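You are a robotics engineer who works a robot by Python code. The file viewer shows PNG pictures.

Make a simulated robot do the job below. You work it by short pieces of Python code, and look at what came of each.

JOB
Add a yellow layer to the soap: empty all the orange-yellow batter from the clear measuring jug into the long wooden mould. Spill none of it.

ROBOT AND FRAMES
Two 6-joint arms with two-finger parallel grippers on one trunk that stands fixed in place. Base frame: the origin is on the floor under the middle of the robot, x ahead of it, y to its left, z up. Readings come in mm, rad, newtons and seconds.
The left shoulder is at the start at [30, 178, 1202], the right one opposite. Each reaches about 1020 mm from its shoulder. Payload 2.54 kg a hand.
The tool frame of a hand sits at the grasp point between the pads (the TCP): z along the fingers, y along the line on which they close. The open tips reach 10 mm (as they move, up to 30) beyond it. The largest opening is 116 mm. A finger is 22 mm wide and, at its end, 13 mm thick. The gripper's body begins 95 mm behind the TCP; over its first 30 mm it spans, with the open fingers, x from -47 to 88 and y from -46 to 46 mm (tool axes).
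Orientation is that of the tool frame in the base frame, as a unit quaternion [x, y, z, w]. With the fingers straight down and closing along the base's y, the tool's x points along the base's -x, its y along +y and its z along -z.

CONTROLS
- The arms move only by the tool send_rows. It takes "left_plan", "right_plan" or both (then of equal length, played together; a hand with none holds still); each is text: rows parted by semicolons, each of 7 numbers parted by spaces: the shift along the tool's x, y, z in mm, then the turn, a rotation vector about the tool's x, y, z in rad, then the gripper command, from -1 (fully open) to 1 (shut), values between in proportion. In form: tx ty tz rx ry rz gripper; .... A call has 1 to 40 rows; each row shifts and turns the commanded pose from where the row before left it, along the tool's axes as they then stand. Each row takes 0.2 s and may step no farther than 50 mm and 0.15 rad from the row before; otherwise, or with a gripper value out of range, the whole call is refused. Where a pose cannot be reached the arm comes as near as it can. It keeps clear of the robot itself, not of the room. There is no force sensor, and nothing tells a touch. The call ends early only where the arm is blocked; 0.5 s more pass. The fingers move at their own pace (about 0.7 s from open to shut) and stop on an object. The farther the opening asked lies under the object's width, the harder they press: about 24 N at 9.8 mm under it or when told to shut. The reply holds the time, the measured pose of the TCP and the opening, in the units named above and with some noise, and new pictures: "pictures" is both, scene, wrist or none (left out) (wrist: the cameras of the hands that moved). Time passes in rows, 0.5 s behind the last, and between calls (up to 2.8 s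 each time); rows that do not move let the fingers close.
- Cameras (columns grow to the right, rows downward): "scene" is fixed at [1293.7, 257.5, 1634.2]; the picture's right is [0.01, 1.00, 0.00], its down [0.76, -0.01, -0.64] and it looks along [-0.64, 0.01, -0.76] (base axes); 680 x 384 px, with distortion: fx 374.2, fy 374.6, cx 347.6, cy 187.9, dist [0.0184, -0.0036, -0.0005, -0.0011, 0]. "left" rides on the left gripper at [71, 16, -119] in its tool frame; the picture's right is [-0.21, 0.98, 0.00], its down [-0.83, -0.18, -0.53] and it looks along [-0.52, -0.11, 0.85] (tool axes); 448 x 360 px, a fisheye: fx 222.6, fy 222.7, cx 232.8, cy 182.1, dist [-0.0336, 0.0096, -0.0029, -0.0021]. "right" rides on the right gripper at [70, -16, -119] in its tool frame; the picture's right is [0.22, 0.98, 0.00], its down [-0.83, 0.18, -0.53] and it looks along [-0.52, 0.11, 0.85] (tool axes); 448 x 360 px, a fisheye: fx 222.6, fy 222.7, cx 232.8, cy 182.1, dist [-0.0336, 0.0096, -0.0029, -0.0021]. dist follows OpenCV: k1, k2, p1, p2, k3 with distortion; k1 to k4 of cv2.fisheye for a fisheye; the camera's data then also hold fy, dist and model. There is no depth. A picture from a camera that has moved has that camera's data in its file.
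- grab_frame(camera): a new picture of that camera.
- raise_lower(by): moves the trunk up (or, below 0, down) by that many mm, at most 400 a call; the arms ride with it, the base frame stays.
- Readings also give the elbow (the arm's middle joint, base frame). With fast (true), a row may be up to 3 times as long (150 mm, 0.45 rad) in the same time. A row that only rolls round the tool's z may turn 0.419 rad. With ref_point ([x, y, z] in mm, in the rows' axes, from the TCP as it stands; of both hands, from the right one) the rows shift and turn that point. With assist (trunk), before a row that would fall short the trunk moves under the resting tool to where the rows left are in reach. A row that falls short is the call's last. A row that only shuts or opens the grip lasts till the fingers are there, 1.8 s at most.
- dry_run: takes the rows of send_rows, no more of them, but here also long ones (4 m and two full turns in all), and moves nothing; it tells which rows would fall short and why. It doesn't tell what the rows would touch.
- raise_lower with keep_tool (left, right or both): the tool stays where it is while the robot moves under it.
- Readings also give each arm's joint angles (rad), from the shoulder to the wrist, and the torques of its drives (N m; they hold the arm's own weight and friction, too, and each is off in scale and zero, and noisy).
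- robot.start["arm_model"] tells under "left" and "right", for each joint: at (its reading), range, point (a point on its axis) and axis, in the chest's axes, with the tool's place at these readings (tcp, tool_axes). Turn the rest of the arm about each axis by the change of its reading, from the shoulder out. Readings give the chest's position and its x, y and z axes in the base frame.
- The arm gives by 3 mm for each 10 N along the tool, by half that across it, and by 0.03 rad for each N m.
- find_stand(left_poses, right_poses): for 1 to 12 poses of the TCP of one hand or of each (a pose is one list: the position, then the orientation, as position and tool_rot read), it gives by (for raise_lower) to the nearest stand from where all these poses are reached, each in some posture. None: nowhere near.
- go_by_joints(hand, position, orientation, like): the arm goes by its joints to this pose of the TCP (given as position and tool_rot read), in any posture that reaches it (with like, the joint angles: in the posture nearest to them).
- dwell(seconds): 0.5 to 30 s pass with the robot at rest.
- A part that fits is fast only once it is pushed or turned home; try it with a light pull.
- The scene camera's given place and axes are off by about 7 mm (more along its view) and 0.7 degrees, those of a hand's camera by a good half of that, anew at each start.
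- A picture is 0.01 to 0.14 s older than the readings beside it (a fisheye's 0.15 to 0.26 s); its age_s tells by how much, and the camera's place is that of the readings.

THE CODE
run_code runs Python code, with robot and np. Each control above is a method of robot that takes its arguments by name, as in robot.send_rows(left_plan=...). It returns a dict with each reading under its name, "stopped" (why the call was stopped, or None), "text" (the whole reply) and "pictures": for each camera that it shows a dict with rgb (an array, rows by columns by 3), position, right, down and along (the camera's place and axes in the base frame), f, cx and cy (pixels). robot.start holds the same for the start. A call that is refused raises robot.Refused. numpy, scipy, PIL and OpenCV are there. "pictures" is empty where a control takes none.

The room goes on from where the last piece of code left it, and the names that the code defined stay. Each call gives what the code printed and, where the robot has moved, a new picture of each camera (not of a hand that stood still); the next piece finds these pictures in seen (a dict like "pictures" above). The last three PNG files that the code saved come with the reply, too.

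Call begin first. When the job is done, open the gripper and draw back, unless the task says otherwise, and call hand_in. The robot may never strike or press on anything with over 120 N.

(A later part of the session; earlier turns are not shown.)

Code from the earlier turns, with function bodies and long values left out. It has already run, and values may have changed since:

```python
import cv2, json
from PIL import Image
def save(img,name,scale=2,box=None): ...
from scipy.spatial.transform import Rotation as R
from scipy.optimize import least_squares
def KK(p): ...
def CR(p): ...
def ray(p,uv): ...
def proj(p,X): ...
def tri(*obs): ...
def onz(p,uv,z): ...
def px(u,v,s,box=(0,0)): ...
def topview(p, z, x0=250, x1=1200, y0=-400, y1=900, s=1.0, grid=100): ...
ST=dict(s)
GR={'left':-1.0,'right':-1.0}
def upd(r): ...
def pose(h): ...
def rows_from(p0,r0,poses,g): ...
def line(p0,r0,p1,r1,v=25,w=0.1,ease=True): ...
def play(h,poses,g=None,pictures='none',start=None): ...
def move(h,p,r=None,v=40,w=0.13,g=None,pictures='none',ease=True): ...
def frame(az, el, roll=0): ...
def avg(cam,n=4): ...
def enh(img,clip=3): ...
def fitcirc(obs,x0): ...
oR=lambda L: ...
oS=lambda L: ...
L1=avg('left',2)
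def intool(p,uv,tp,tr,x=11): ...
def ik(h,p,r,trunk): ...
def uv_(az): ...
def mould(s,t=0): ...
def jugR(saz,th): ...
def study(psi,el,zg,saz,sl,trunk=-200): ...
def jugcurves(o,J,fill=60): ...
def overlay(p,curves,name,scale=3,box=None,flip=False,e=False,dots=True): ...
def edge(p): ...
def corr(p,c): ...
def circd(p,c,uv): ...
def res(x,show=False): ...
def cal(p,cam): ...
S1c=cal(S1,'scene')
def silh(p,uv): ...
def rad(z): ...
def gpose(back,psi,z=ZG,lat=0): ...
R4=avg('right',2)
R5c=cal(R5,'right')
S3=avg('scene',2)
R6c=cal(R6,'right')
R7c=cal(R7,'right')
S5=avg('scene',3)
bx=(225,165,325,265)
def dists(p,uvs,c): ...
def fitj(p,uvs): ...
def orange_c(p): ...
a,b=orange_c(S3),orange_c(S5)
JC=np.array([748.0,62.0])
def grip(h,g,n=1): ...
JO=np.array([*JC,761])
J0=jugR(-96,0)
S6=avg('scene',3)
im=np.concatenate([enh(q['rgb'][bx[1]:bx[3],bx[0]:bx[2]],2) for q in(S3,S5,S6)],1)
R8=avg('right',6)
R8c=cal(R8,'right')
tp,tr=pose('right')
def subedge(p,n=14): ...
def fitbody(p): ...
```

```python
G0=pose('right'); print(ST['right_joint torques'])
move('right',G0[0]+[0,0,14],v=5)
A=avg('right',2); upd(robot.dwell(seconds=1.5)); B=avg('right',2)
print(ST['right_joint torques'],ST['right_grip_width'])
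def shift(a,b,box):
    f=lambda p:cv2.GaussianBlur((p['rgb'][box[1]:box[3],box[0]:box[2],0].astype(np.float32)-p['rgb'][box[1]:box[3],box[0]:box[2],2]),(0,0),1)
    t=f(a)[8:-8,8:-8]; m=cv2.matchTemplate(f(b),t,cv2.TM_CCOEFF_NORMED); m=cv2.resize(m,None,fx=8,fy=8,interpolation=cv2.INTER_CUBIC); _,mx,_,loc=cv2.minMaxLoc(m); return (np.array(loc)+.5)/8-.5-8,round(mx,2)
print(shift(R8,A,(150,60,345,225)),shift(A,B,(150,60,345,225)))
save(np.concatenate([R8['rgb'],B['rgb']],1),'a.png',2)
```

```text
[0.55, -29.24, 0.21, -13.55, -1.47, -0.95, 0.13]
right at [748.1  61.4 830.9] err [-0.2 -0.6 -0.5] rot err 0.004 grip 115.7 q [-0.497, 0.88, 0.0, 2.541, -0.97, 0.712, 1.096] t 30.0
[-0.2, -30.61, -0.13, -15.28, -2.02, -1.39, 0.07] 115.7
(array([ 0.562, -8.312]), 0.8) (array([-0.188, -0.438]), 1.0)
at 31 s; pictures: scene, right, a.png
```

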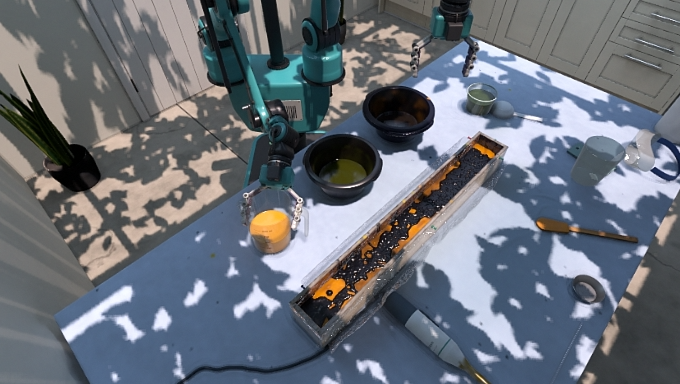

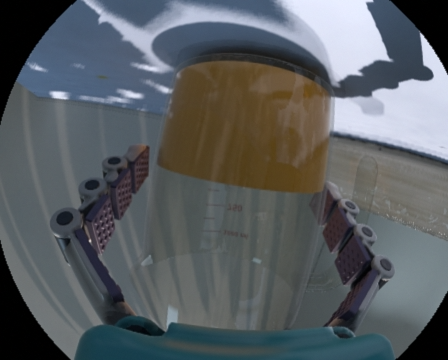

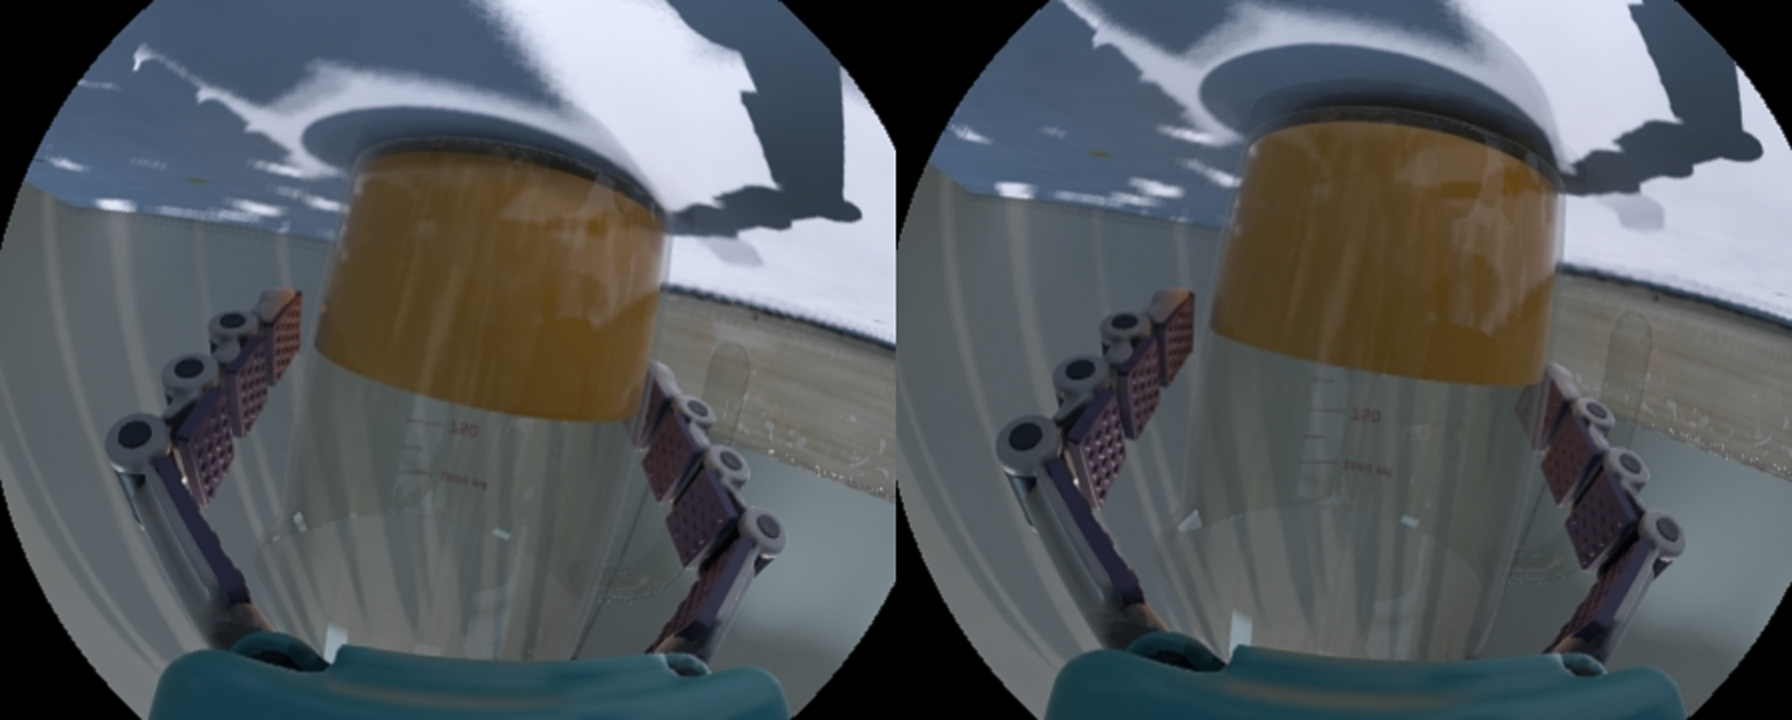

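```python
def txt(p): return p
prev=B
for i in range(5):
    tp,tr=pose('right')
    d=tr.inv().apply([0,0,-3.2])
    upd(robot.send_rows(right_plan='%.2f %.2f %.2f 0 0 0 1'%tuple(d),pictures='none'))
    C=avg('right',1)
    print(ST['right_position'],ST['right_grip_width'],ST['right_joint torques'],shift(prev,C,(170,45,320,110)))
    prev=C
save(np.concatenate([R8['rgb'],C['rgb']],1),'a.png',2)
```

```text
[749.0, 62.1, 826.4] 115.7 [-0.52, -30.38, 0.03, -15.51, -2.16, -1.36, 0.1] (array([0.062, 0.312]), 1.0)
[749.0, 61.5, 826.5] 115.7 [-1.13, -28.93, -0.08, -13.26, -0.74, -0.96, -0.23] (array([-0.562,  0.438]), 0.99)
[748.4, 60.5, 825.1] 115.7 [-3.06, -25.76, 0.03, -11.56, 0.73, -0.86, -0.37] (array([-0.312,  1.312]), 1.0)
[749.5, 60.3, 821.9] 115.1 [-4.29, -24.81, -0.35, -11.06, 1.97, -0.5, -0.07] (array([1.188, 4.812]), 0.99)
[748.5, 60.7, 821.0] 114.5 [-4.64, -24.09, 0.09, -9.84, 2.51, -0.37, 0.1] (array([0.312, 0.438]), 1.0)
at 35 s; pictures: scene, right, a.png
```

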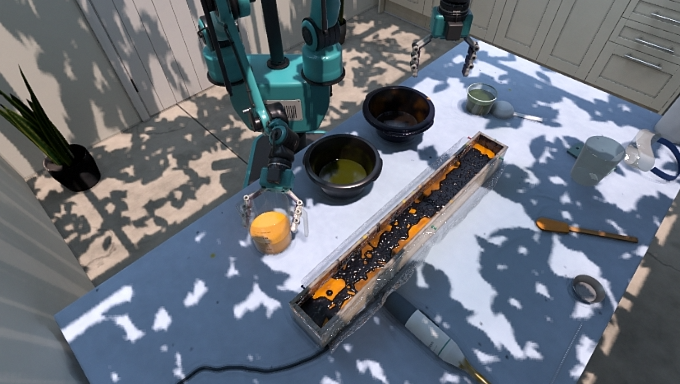

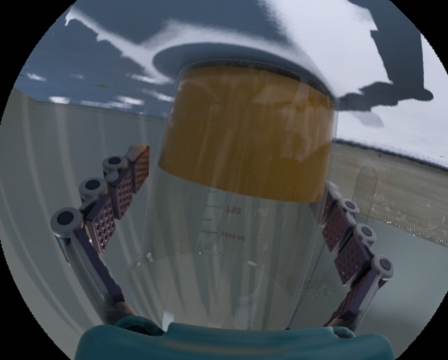

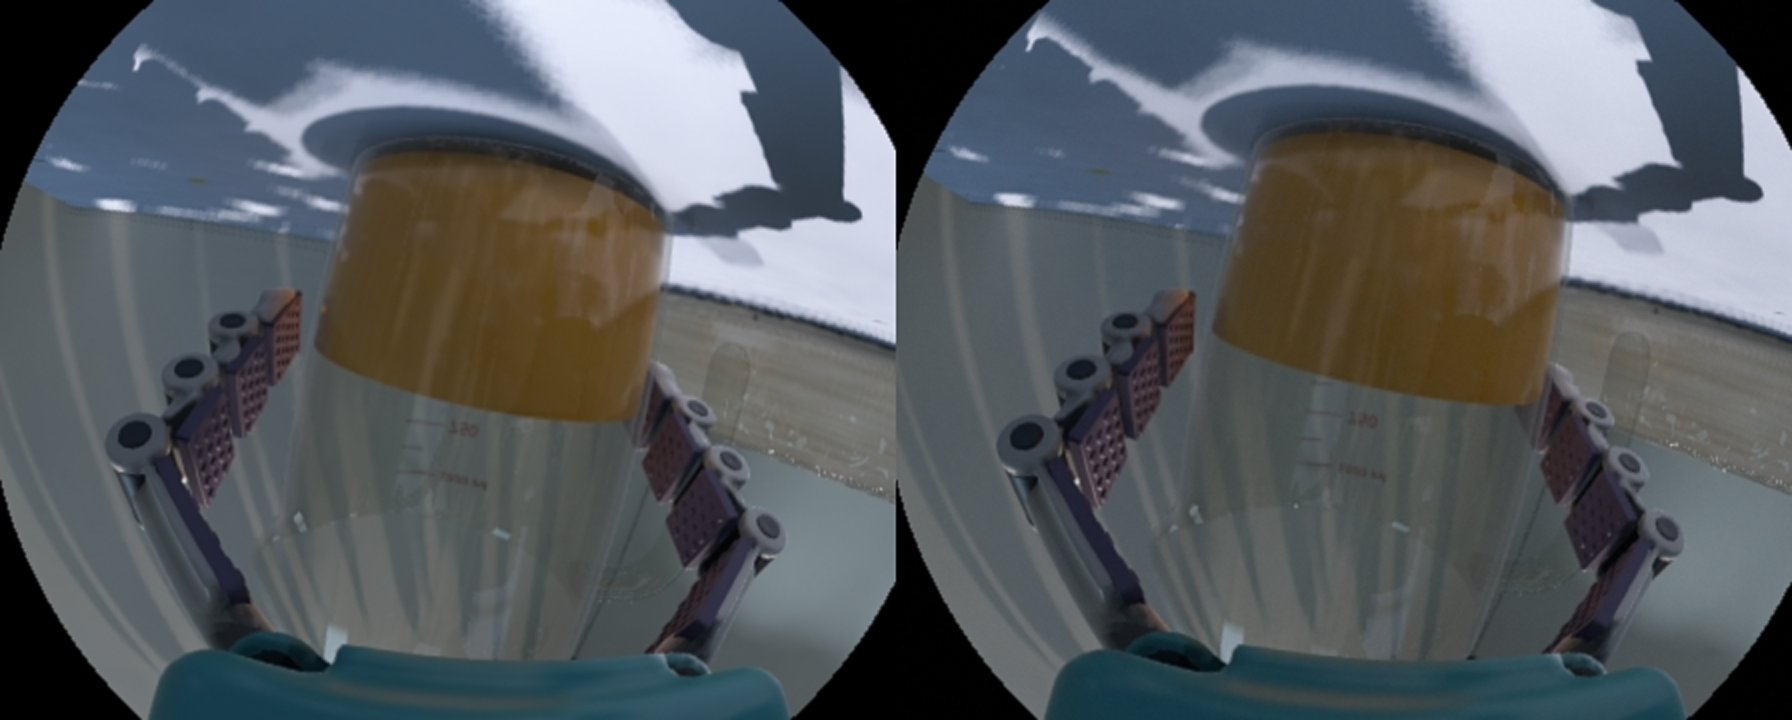

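```python
def vstep(dz,g=1):
    tp,tr=pose('right'); d=tr.inv().apply([0,0,dz])
    return upd(robot.send_rows(right_plan='%.2f %.2f %.2f 0 0 0 %.2f'%(*d,g),pictures='none'))
C0=C
for dz in(5,3,3,4,5):
    vstep(dz); C=avg('right',1)
    print(ST['right_position'],ST['right_grip_width'],ST['right_joint torques'],shift(prev,C,(170,45,320,110)))
    prev=C
save(np.concatenate([C0['rgb'],C['rgb']],1),'a.png',2)
```

```text
[746.4, 61.8, 820.0] 114.5 [-1.78, -28.97, 0.14, -14.83, -0.73, -1.42, 0.01] (array([-1.188,  4.312]), 1.0)
[747.3, 60.6, 823.1] 114.5 [0.11, -30.6, -0.49, -15.03, -2.08, -1.53, 0.13] (array([ 0.562, -0.562]), 0.99)
[747.2, 63.8, 824.9] 114.5 [0.09, -30.83, -0.18, -15.71, -1.9, -1.42, 0.12] (array([ 0.688, -0.562]), 0.99)
[747.9, 61.4, 828.6] 114.5 [0.53, -30.67, 0.04, -15.97, -2.1, -1.5, 0.07] (array([ 0.438, -0.312]), 1.0)
[747.8, 61.0, 834.5] 114.5 [-0.53, -30.03, 0.09, -15.71, -2.07, -1.49, 0.16] (array([ 0.562, -0.188]), 0.97)
at 38 s; pictures: scene, right, a.png
```

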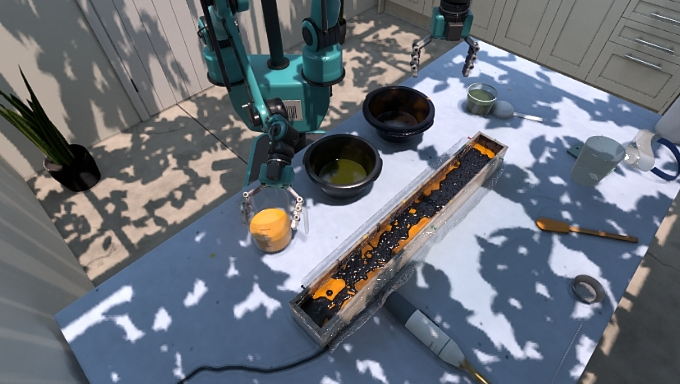

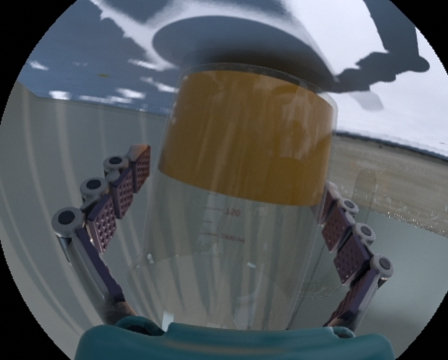

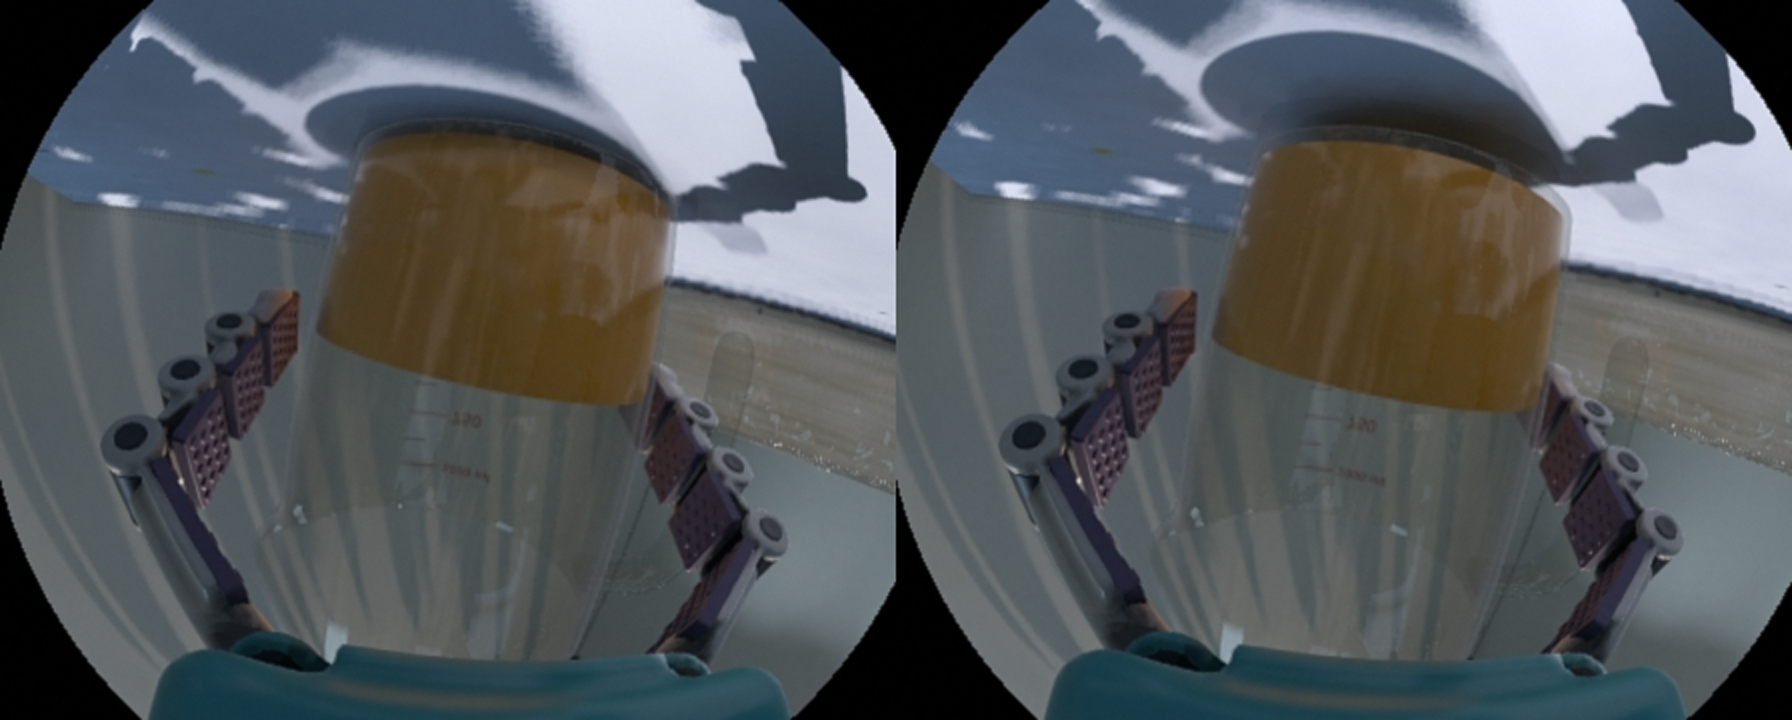

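```python
def edges(p):
    im=cv2.GaussianBlur(p['rgb'].astype(np.float32),(0,0),.7); m=(im[...,0]-im[...,2])/(im[...,0]+im[...,2]+1)
    def cross(v,th=0.15):
        i=np.where((v[:-1]-th)*(v[1:]-th)<0)[0]; return [round(float(k+(th-v[k])/(v[k+1]-v[k])),1) for k in (i[0],i[-1])] if len(i) else None
    return cross(m[:260,195:205].mean(1)),cross(m[:260,295:305].mean(1)),cross(m[115:125,152:350].mean(0)),cross(m[150:160,152:350].mean(0))
for nm,p in(('R8',R8),('A',A),('B',B),('C0',C0),('C',C)): print(nm,edges(p))
for i in range(3):
    upd(robot.dwell(seconds=1.5)); C=avg('right',2); print(ST['t'],ST['right_grip_width'],edges(C))
```

```text
R8 ([76.4, 193.8], [93.3, 210.9], [22.9, 175.1], [10.0, 175.4])
A ([63.1, 178.8], [74.8, 193.3], [18.2, 170.2], [7.8, 174.4])
B ([63.1, 178.2], [74.9, 192.8], [16.8, 170.0], [8.0, 174.2])
C0 ([67.9, 183.7], [80.7, 202.3], [22.4, 174.8], [10.2, 176.7])
C ([72.1, 187.5], [84.5, 205.8], [23.6, 173.4], [10.8, 176.0])
39.5 114.5 ([72.0, 187.4], [84.6, 205.8], [23.5, 173.4], [10.7, 176.0])
41.0 114.5 ([72.0, 187.4], [84.5, 205.8], [23.5, 173.4], [10.7, 176.0])
42.5 114.5 ([72.0, 187.4], [84.5, 205.8], [23.5, 173.4], [10.7, 176.0])
at 42 s; pictures: scene
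```

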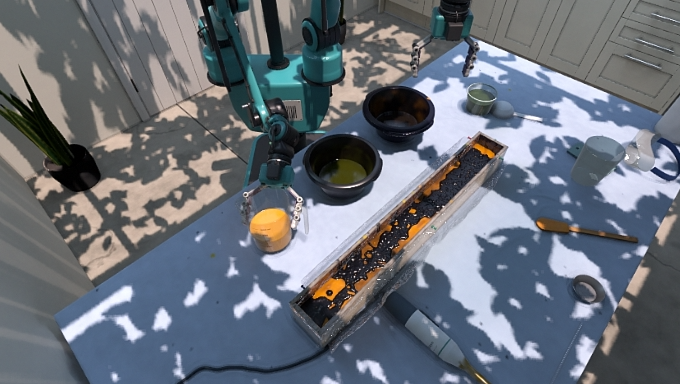

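```python
E0=edges(C); Cref=C
tp,tr=pose('right'); SAZ=-96.
move('right',tp+[0,0,45],v=10)
tp,tr=pose('right'); U0=(tp,tr); C1=avg('right',2); print(edges(C1))
S7=avg('scene',3)
ax=uv_(SAZ+90)
move('right',tp,R.from_rotvec(ax*np.radians(35))*tr,w=.07)
C2=avg('right',2); S8=avg('scene',3)
move('right',tp,tr,w=.07)
upd(robot.dwell(seconds=0.5)); C3=avg('right',2); print(edges(C3),ST['right_grip_width'])
move('left',[380,680,1090],frame(-25,68))
save(np.concatenate([C1['rgb'],C2['rgb']],1),'a.png',2)
im=np.concatenate([enh(q['rgb'][150:265,205:325],2) for q in(S7,S8)],1); save(im,'b.png',7)
```

```text
right at [748.7  61.6 878.4] err [ 0.7  0.6 -0.9] rot err 0.000 grip 114.5 q [-0.497, 0.768, 0.0, 2.436, -0.963, 0.716, 1.094] t 44.3
([72.4, 187.4], [13.1, 205.6], [20.3, 180.2], [10.7, 175.6])
right at [749.1  61.2 878.9] err [ 0.4 -0.4  0.5] rot err 0.008 grip 114.5 q [-0.414, 0.75, 0.0, 2.527, -0.73, 0.44, 1.429] t 47.4
right at [748.6  61.5 878.3] err [-0.1 -0.1 -0.1] rot err 0.011 grip 114.5 q [-0.496, 0.766, 0.0, 2.436, -0.953, 0.71, 1.096] t 53.2
([72.6, 195.9], [15.7, 203.7], [20.4, 180.0], [10.9, 175.7]) 114.5
left at [ 380.1  679.3 1090.4] err [ 0.1 -0.7  0.4] rot err 0.003 grip 115.9 q [1.115, 0.517, 0.0, 1.435, 0.386, 1.564, -1.552] t 56.2
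at 57 s; pictures: scene, right, left, a.png, b.png
```

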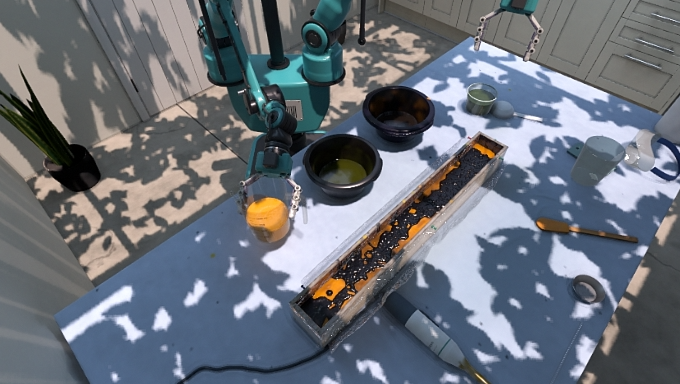

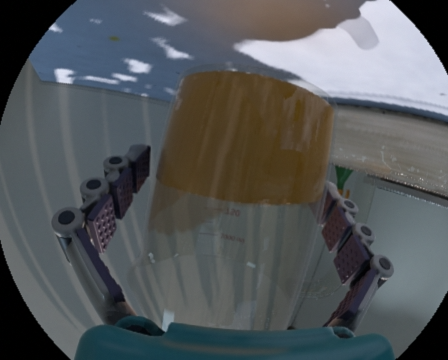

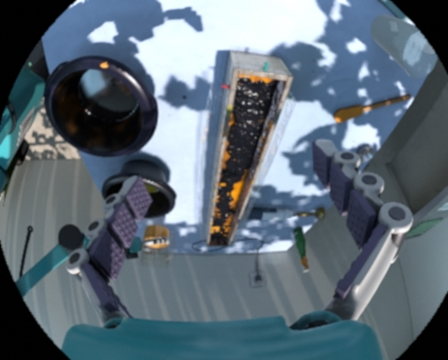

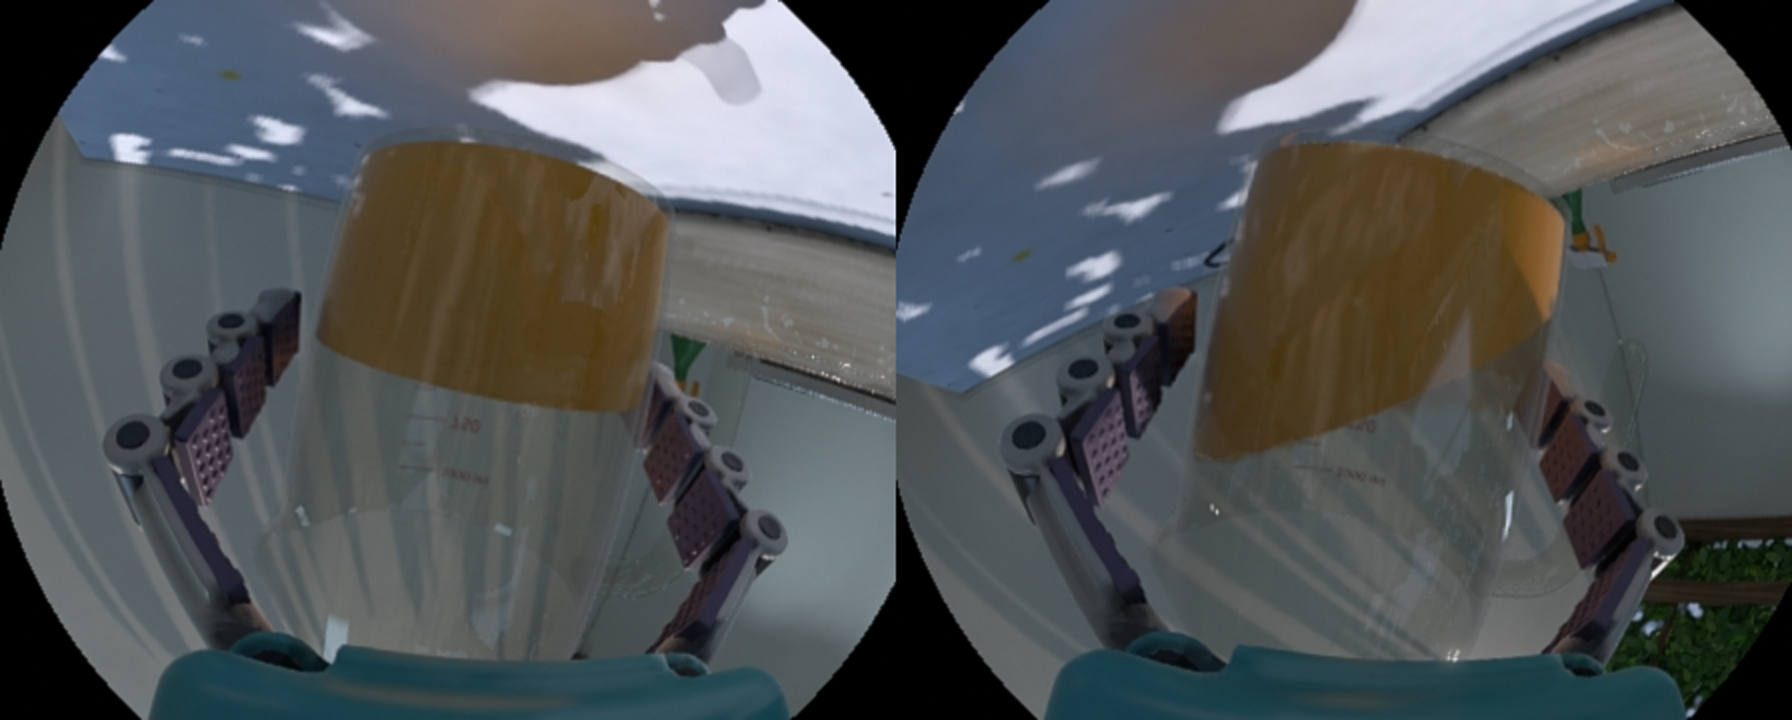

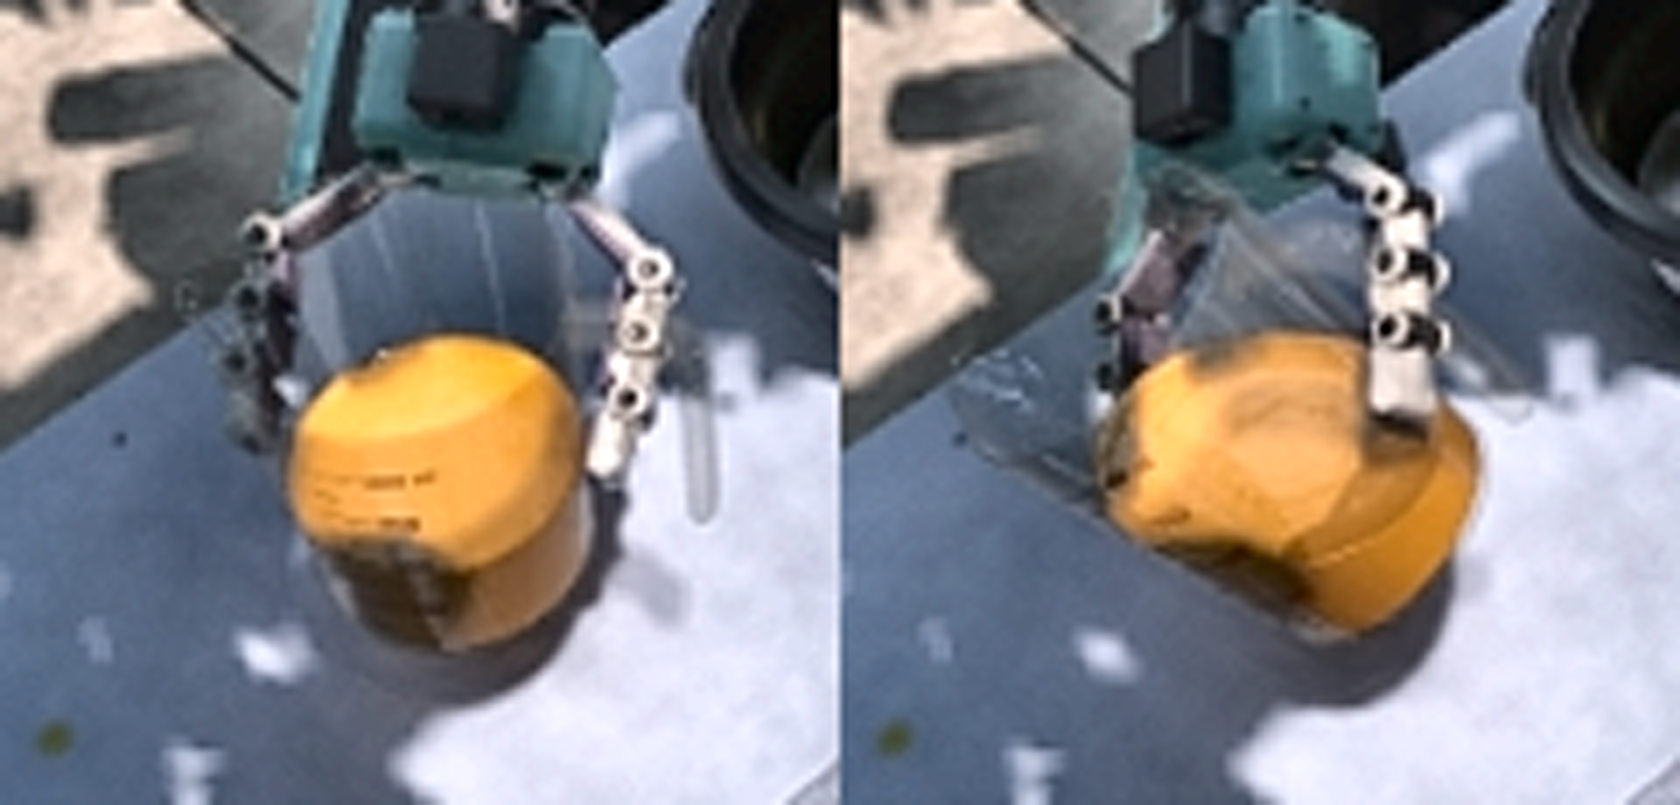

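```python
def toolcam(p,tp,tr):
    q=dict(p); q['position']=tr.inv().apply(p['position']-tp)
    for k in('right','down','along'): q[k]=tr.inv().apply(p[k])
    return q
tp,tr=U0; tr35=R.from_rotvec(ax*np.radians(35))*tr
WC=dict(C1); WC['position']=np.array([70,-16,-119.]); 
avgcam=[toolcam(p,*U0) for p in(C1,C3)]
for k in('position','right','down','along'): WC[k]=np.mean([q[k] for q in avgcam],0); print(k,WC[k])
WC=cal(WC,'right')
a=toolcam(cal(S7,'scene'),tp,tr); b=toolcam(cal(S8,'scene'),tp,tr35); bb=(205,150)
sp,e=tri((WC,px(255,545,2)),(a,px(178,290,7,bb)),(b,px(108,385,7,bb))); print('spout',sp,e,tr.apply(sp))
hb,e=tri((WC,px(734,350,2)),(a,px(705,515,7,bb)),(b,px(690,402,7,bb))); print('hb',hb,e,tr.apply(hb))
print('finger +y tip',tri((WC,px(660,368,2)),(a,px(605,470,7,bb)),(b,px(560,412,7,bb))))
d=tr.apply(sp-hb); print('heading',np.degrees(np.arctan2(d[1],d[0])))
def mview(p,z,s0=-220,s1=620,t0=-110,t1=110,k=1.9):
    ss=np.arange(s0,s1,1/k); tt=np.arange(t1,t0,-1/k); Sg,Tg=np.meshgrid(ss,tt)
    X=np.array([587,587,z])+Sg[...,None]*uv_(-45)+Tg[...,None]*uv_(45)
    uv=proj(p,X.reshape(-1,3)).astype(np.float32).reshape(Sg.shape+(2,))
    im=cv2.remap(np.ascontiguousarray(p['rgb']),uv[...,0],uv[...,1],cv2.INTER_CUBIC)
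    for t in(-40,0,40):
        for c in range(0,im.shape[1],16): cv2.line(im,(c,int((t1-t)*k)),(c+5,int((t1-t)*k)),(0,255,0),1)
    for s_ in range(-200,s1,100): cv2.putText(im,str(s_),(int((s_-s0)*k),14),0,.5,(255,0,0),1); cv2.line(im,(int((s_-s0)*k),0),(int((s_-s0)*k),25),(255,0,0),1)
    return im
L3_=avg('left',2)
Image.fromarray(np.concatenate([mview(S1c,850),mview(cal(L1,'left'),850),mview(cal(L3_,'left'),850)],0)).save('a.png')
```

```text
position [  70.9    -14.258 -119.427]
right [ 0.209  0.978 -0.002]
down [-0.827  0.176 -0.534]
along [-0.522  0.113  0.845]
spout [-84.832 -67.492 -23.187] [3.1, 1.4, 1.9] [  2.228 -68.672  86.997]
hb [ 20.875 100.428  13.745] [1.6, 3.2, 2.2] [ 17.271  99.151 -24.107]
finger +y tip (array([ 6.166, 62.887,  6.218]), [4.6, 0.4, 4.6])
heading -95.1221214330155
at 57 s; pictures: a.png
```

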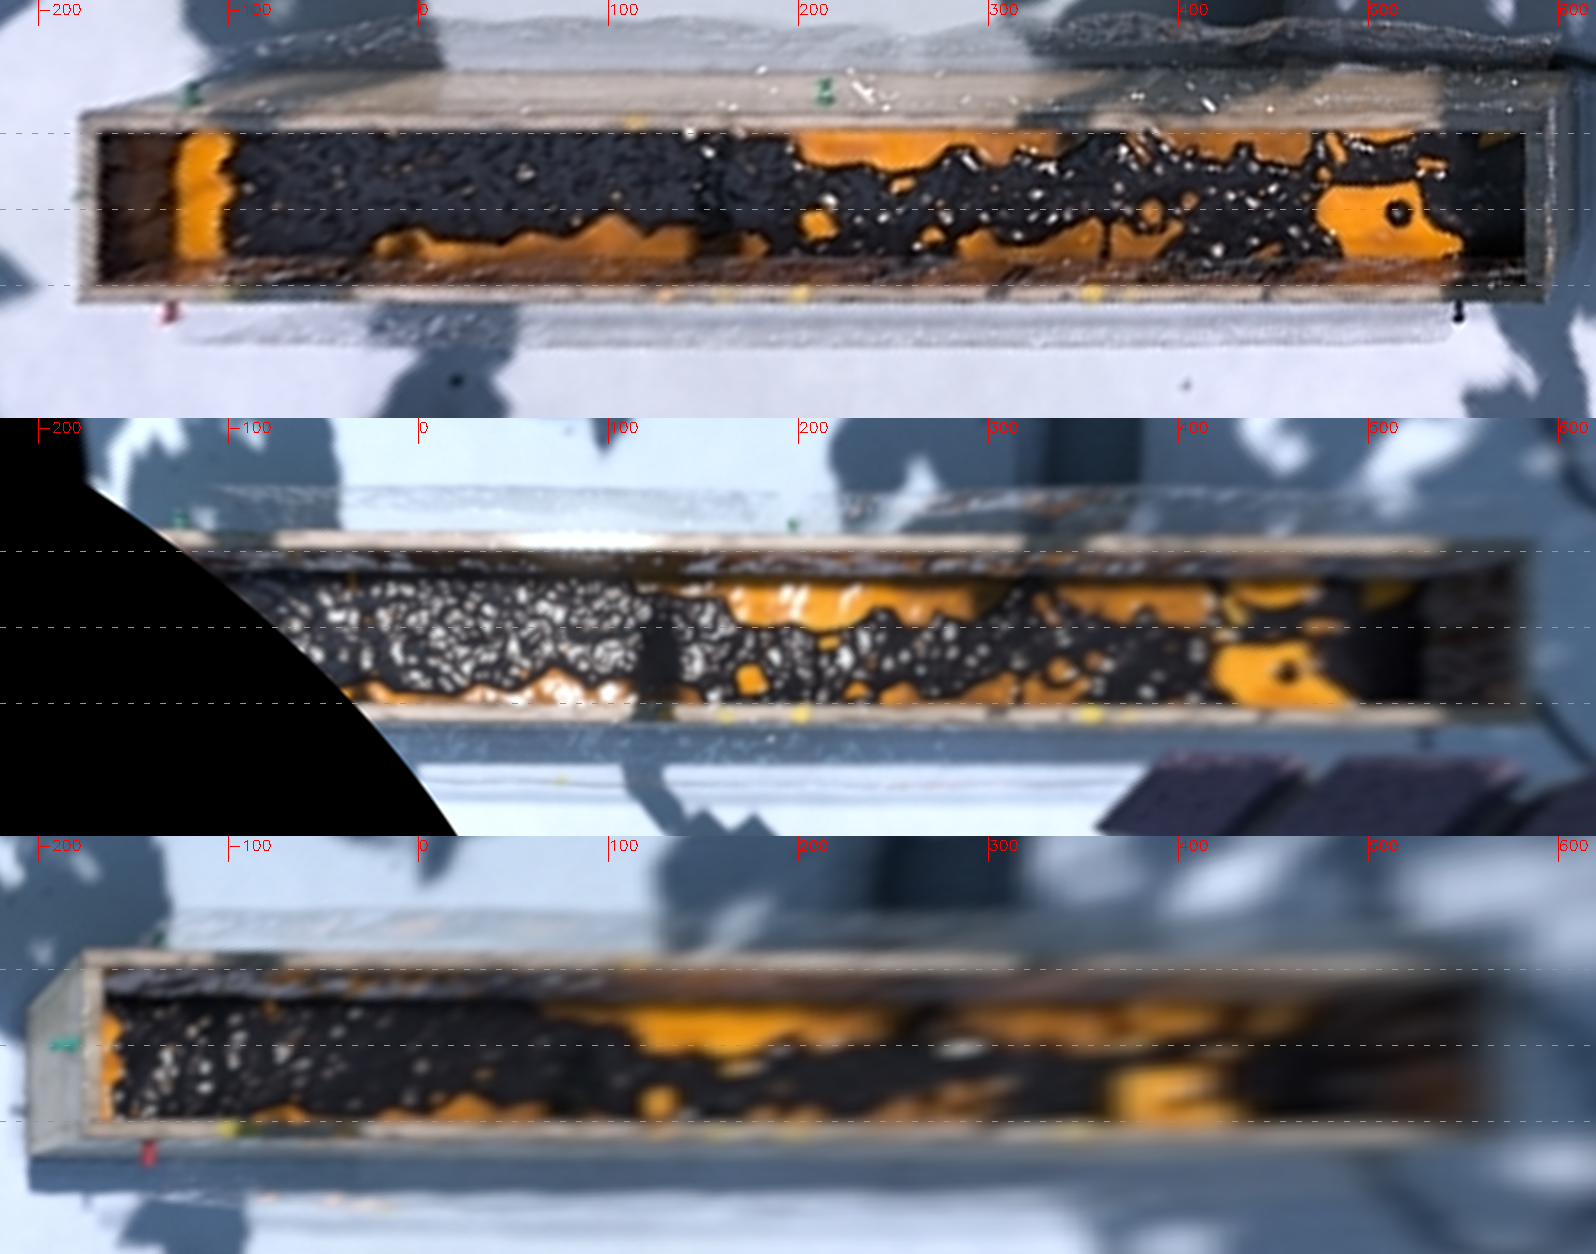

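```python
def mould(s,t=0): return np.array([587.,587.,0])+s*uv_(-45)+t*uv_(45)
Jup=jugR(-95,0); gj=Jup.inv()*U0[1]; LIP=sp.copy()
base_t=LIP+gj.inv().apply([-69,0,-146])
aa_=np.linspace(0,2*np.pi,25)
PTS=np.array([base_t+gj.inv().apply([51*np.cos(a),51*np.sin(a),0]) for a in aa_]+[LIP]+[[x,y,z] for x in(-11,11) for y in(-79,79) for z in(-72,-20)]+[[x,y,8] for x in(-11,11) for y in(-71,71)]+[[x,y,-95] for x in(-47,47) for y in(-46,46)]+[[88,y,-119] for y in(-35,5)])
def ppose(s_,th,clear=15,t=0):
    r=jugR(-45,th)*gj; low=r.apply(PTS-LIP)[:,2].min()
    L=mould(s_,t)+[0,0,850+clear-low]; return L-r.apply(LIP),r
plan=[(60,0,45),(60,25,25),(60,45,15),(70,55,15),(130,65,15),(200,75,15),(260,85,15),(310,95,15),(330,110,18),(330,125,20),(330,135,20)]
for s_,th,c in plan:
    p,r=ppose(s_,th,c); k=ik('right',p,r,-235); print(s_,th,'lip',(p+r.apply(LIP)).round(),'tcp',p.round(),'w',k['w'].round(),round(k['D']),k.get('q'))
tp,tr=pose('right')
up=(np.array([tp[0],tp[1],970]),tr)
print(robot.dry_run(right_plan=';'.join(rows_from(tp,tr,[up]+[ppose(*a) for a in plan],1)))['text'])
```

```text
60 0 lip [ 629.  545. 1041.] tcp [575. 587. 954.] w [ 409.  433. 1047.] 624 [ 1.015  1.05   1.869 -0.568  0.467  0.625]
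60 25 lip [ 629.  545. 1000.] tcp [554. 608. 950.] w [ 416.  426. 1037.] 621 [ 1.002  1.054  1.896 -0.195  0.374  0.683]
60 45 lip [629. 545. 956.] tcp [546. 616. 942.] w [ 428.  414. 1014.] 615 [0.978 1.072 1.955 0.213 0.303 0.613]
70 55 lip [636. 538. 934.] tcp [553. 610. 940.] w [ 443.  399. 1000.] 611 [0.949 1.079 1.993 0.51  0.285 0.482]
130 65 lip [679. 495. 912.] tcp [597. 565. 937.] w [494. 348. 984.] 602 [0.848 1.079 2.05  0.959 0.338 0.193]
200 75 lip [728. 446. 898.] tcp [651. 512. 941.] w [553. 289. 973.] 601 [0.73  1.095 2.069 1.262 0.444 0.054]
260 85 lip [771. 403. 883.] tcp [700. 463. 943.] w [604. 238. 959.] 609 [0.626 1.142 2.065 1.444 0.548 0.046]
310 95 lip [806. 368. 869.] tcp [743. 419. 945.] w [649. 193. 945.] 622 [0.54  1.208 2.041 1.571 0.637 0.099]
330 110 lip [820. 354. 868.] tcp [773. 389. 962.] w [677. 165. 938.] 633 [0.488 1.258 2.008 1.728 0.683 0.219]
330 125 lip [820. 354. 870.] tcp [792. 371. 976.] w [689. 153. 929.] 639 [0.466 1.293 1.997 1.877 0.686 0.35 ]
330 135 lip [820. 354. 870.] tcp [805. 357. 980.] w [696. 147. 920.] 642 [0.454 1.322 1.995 1.972 0.678 0.439]
every row is in reach
at 57 s; pictures: scene
```

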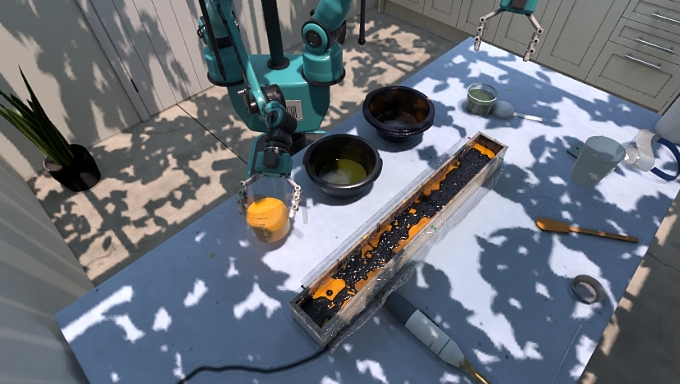

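```python
move('right',*up,v=18)
p,r=ppose(60,0,60)
move('right',p,r,v=30,w=.06)
C4=avg('right',2); print(edges(C4))
S9=avg('scene',2); L4=avg('left',2)
def jugnow():
    tp,tr=pose('right'); return jugcurves(tp+tr.apply(base_t),tr*gj.inv(),0)
ML=[np.array([mould(-168,41),mould(583,41),mould(583,-41),mould(-168,-41),mould(-168,41)])+[0,0,850]]
overlay(cal(S9,'scene'),jugnow(),'a.png',5,(330,50,560,250))
overlay(cal(L4,'left'),jugnow(),'b.png',3)
```

```text
right at [747.2  63.4 969.9] err [-1.6  3.3 -0.1] rot err 0.003 grip 114.5 q [-0.496, 0.588, 0.0, 2.217, -0.951, 0.712, 1.094] t 58.6
right at [575.7 586.6 965.1] err [ 0.311 -0.409 -3.903] rot err 0.010 grip 114.5 q [-1.014, 1.018, 0.0, 1.857, -0.576, 0.464, 0.623] t 65.3
([7.0, 195.3], [29.9, 202.8], [18.6, 172.5], [10.1, 175.1])
at 66 s; pictures: scene, right, a.png, b.png
```

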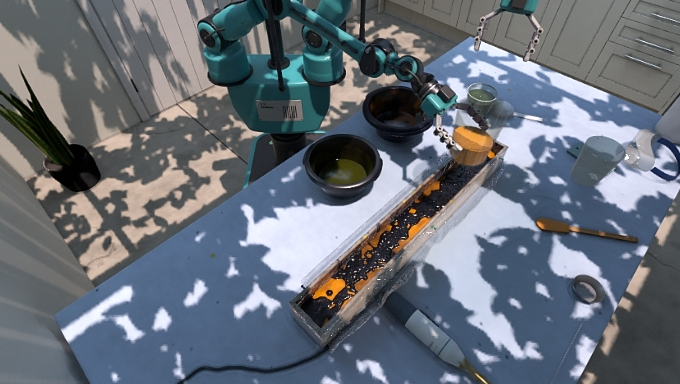

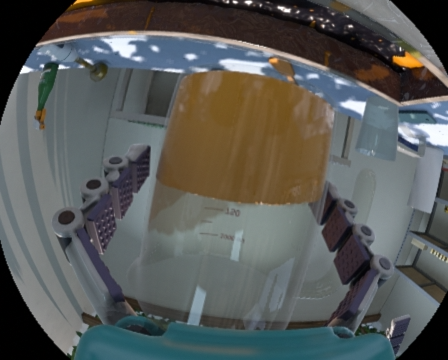

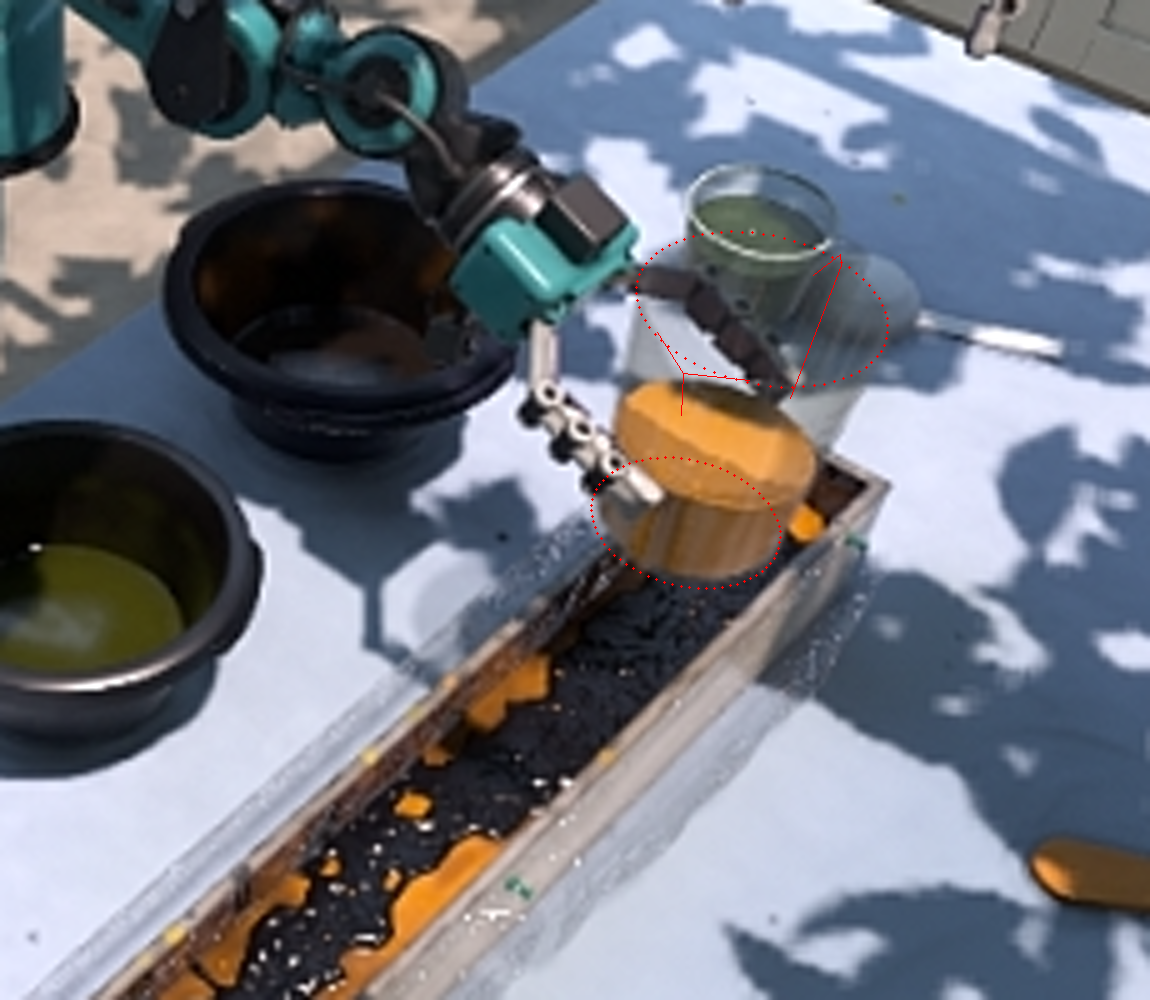

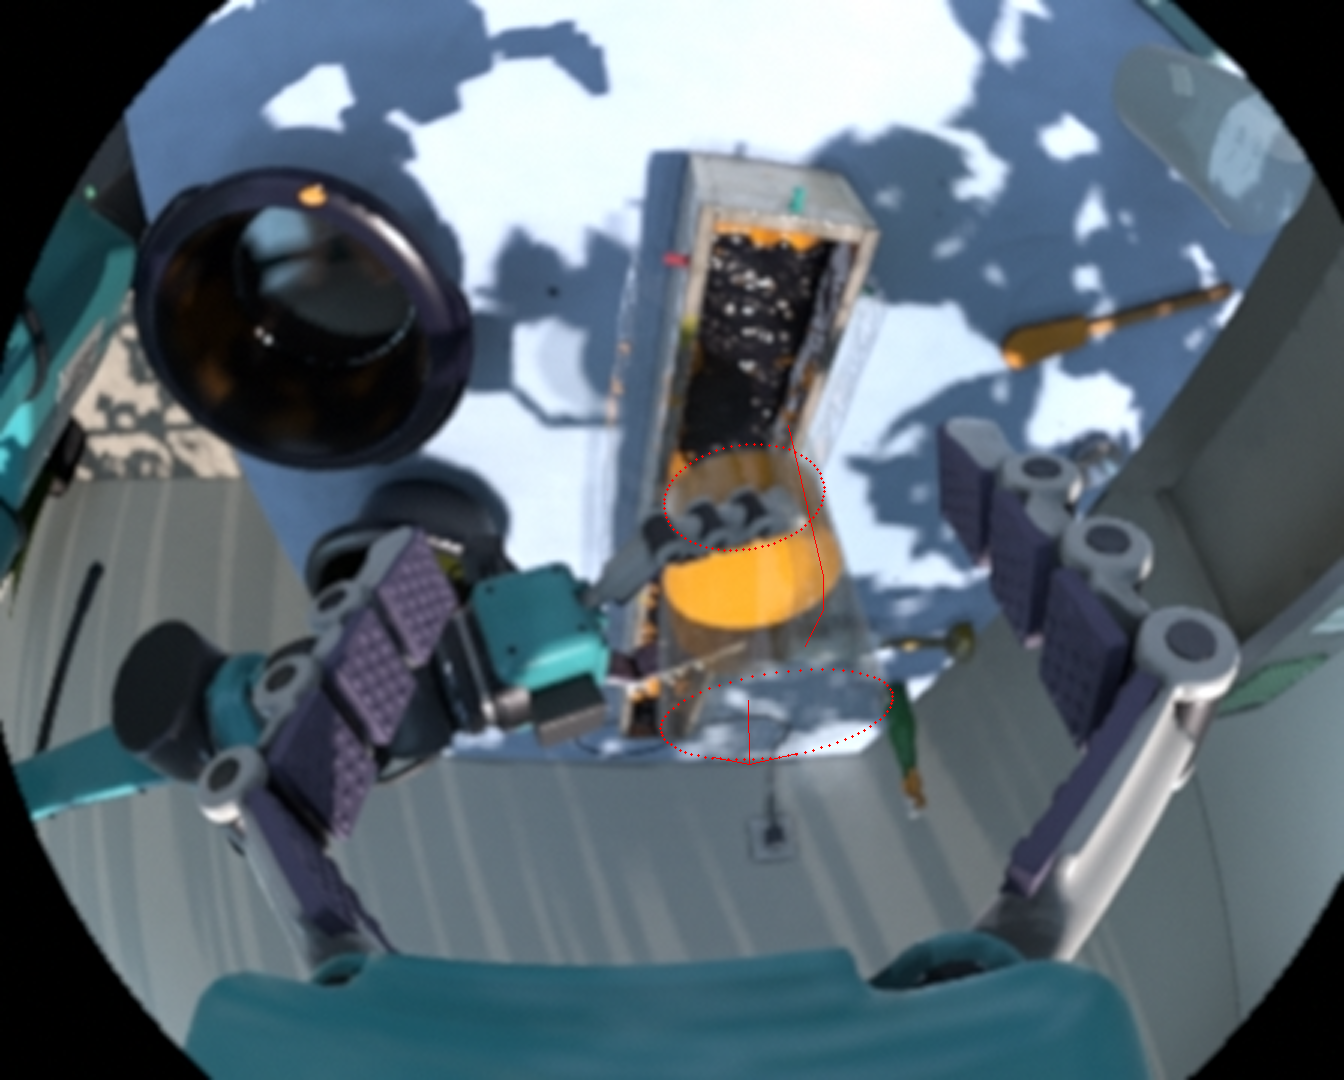

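```python
PS=[60,0,60]
def pour(s_,th,clear,secs,pictures='none'):
    n=max(1,int(round(secs/.2))); a=np.array(PS,float); b=np.array([s_,th,clear],float)
    path=[ppose(*(a+(b-a)*(i+1)/n)) for i in range(n)]
    # start from the nominal pose, with the measured error taken out over the first rows
    r=play('right',path,pictures=pictures); PS[:]=b
    tp,tr=pose('right'); L=tp+tr.apply(LIP); d=L-mould(0); J=tr*gj.inv(); up_=J.apply([0,0,1])
    print('t',ST['t'],'lip s %.0f t %.1f z %.0f'%(d@uv_(-45),d@uv_(45),L[2]),'tilt %.1f'%np.degrees(np.arccos(up_[2])),'side %.1f'%np.degrees(np.arcsin(up_@uv_(45))),'low %.0f'%(tp+tr.apply(PTS))[:,2].min(),'grip',ST['right_grip_width'],ST['right_joint torques'])
    return r
def look(n=1,ov=False):
    global Sx,Rx,Lx
    Sx,Rx,Lx=avg('scene',n),avg('right',n),avg('left',n)
    tp,tr=pose('right'); L=tp+tr.apply(LIP); cur=[np.array([L,[L[0],L[1],810]])] if ov else []
    c=proj(cal(Sx,'scene'),L)[0].astype(int)
    overlay(cal(Sx,'scene'),(jugnow() if ov else [])+cur,'a.png',6,(c[0]-85,c[1]-85,c[0]+85,c[1]+75))
    overlay(cal(Rx,'right'),cur,'b.png',2.5)
    overlay(cal(Lx,'left'),cur,'c.png',6,(160,110,330,270))
pour(60,30,35,2.0); pour(60,50,18,2.4); look(2,True)
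```

```text
t 68.4 lip s 61 t -1.3 z 1003 tilt 30.0 side -0.2 low 885 grip 114.5 [-0.12, -38.37, 0.04, -22.43, 0.11, -2.58, 0.16]
t 71.6 lip s 61 t 0.5 z 948 tilt 49.9 side 0.1 low 867 grip 114.5 [-0.16, -38.32, -0.14, -22.28, 0.49, -2.39, 0.14]
at 75 s; pictures: scene, right, a.png, b.png, c.png
```

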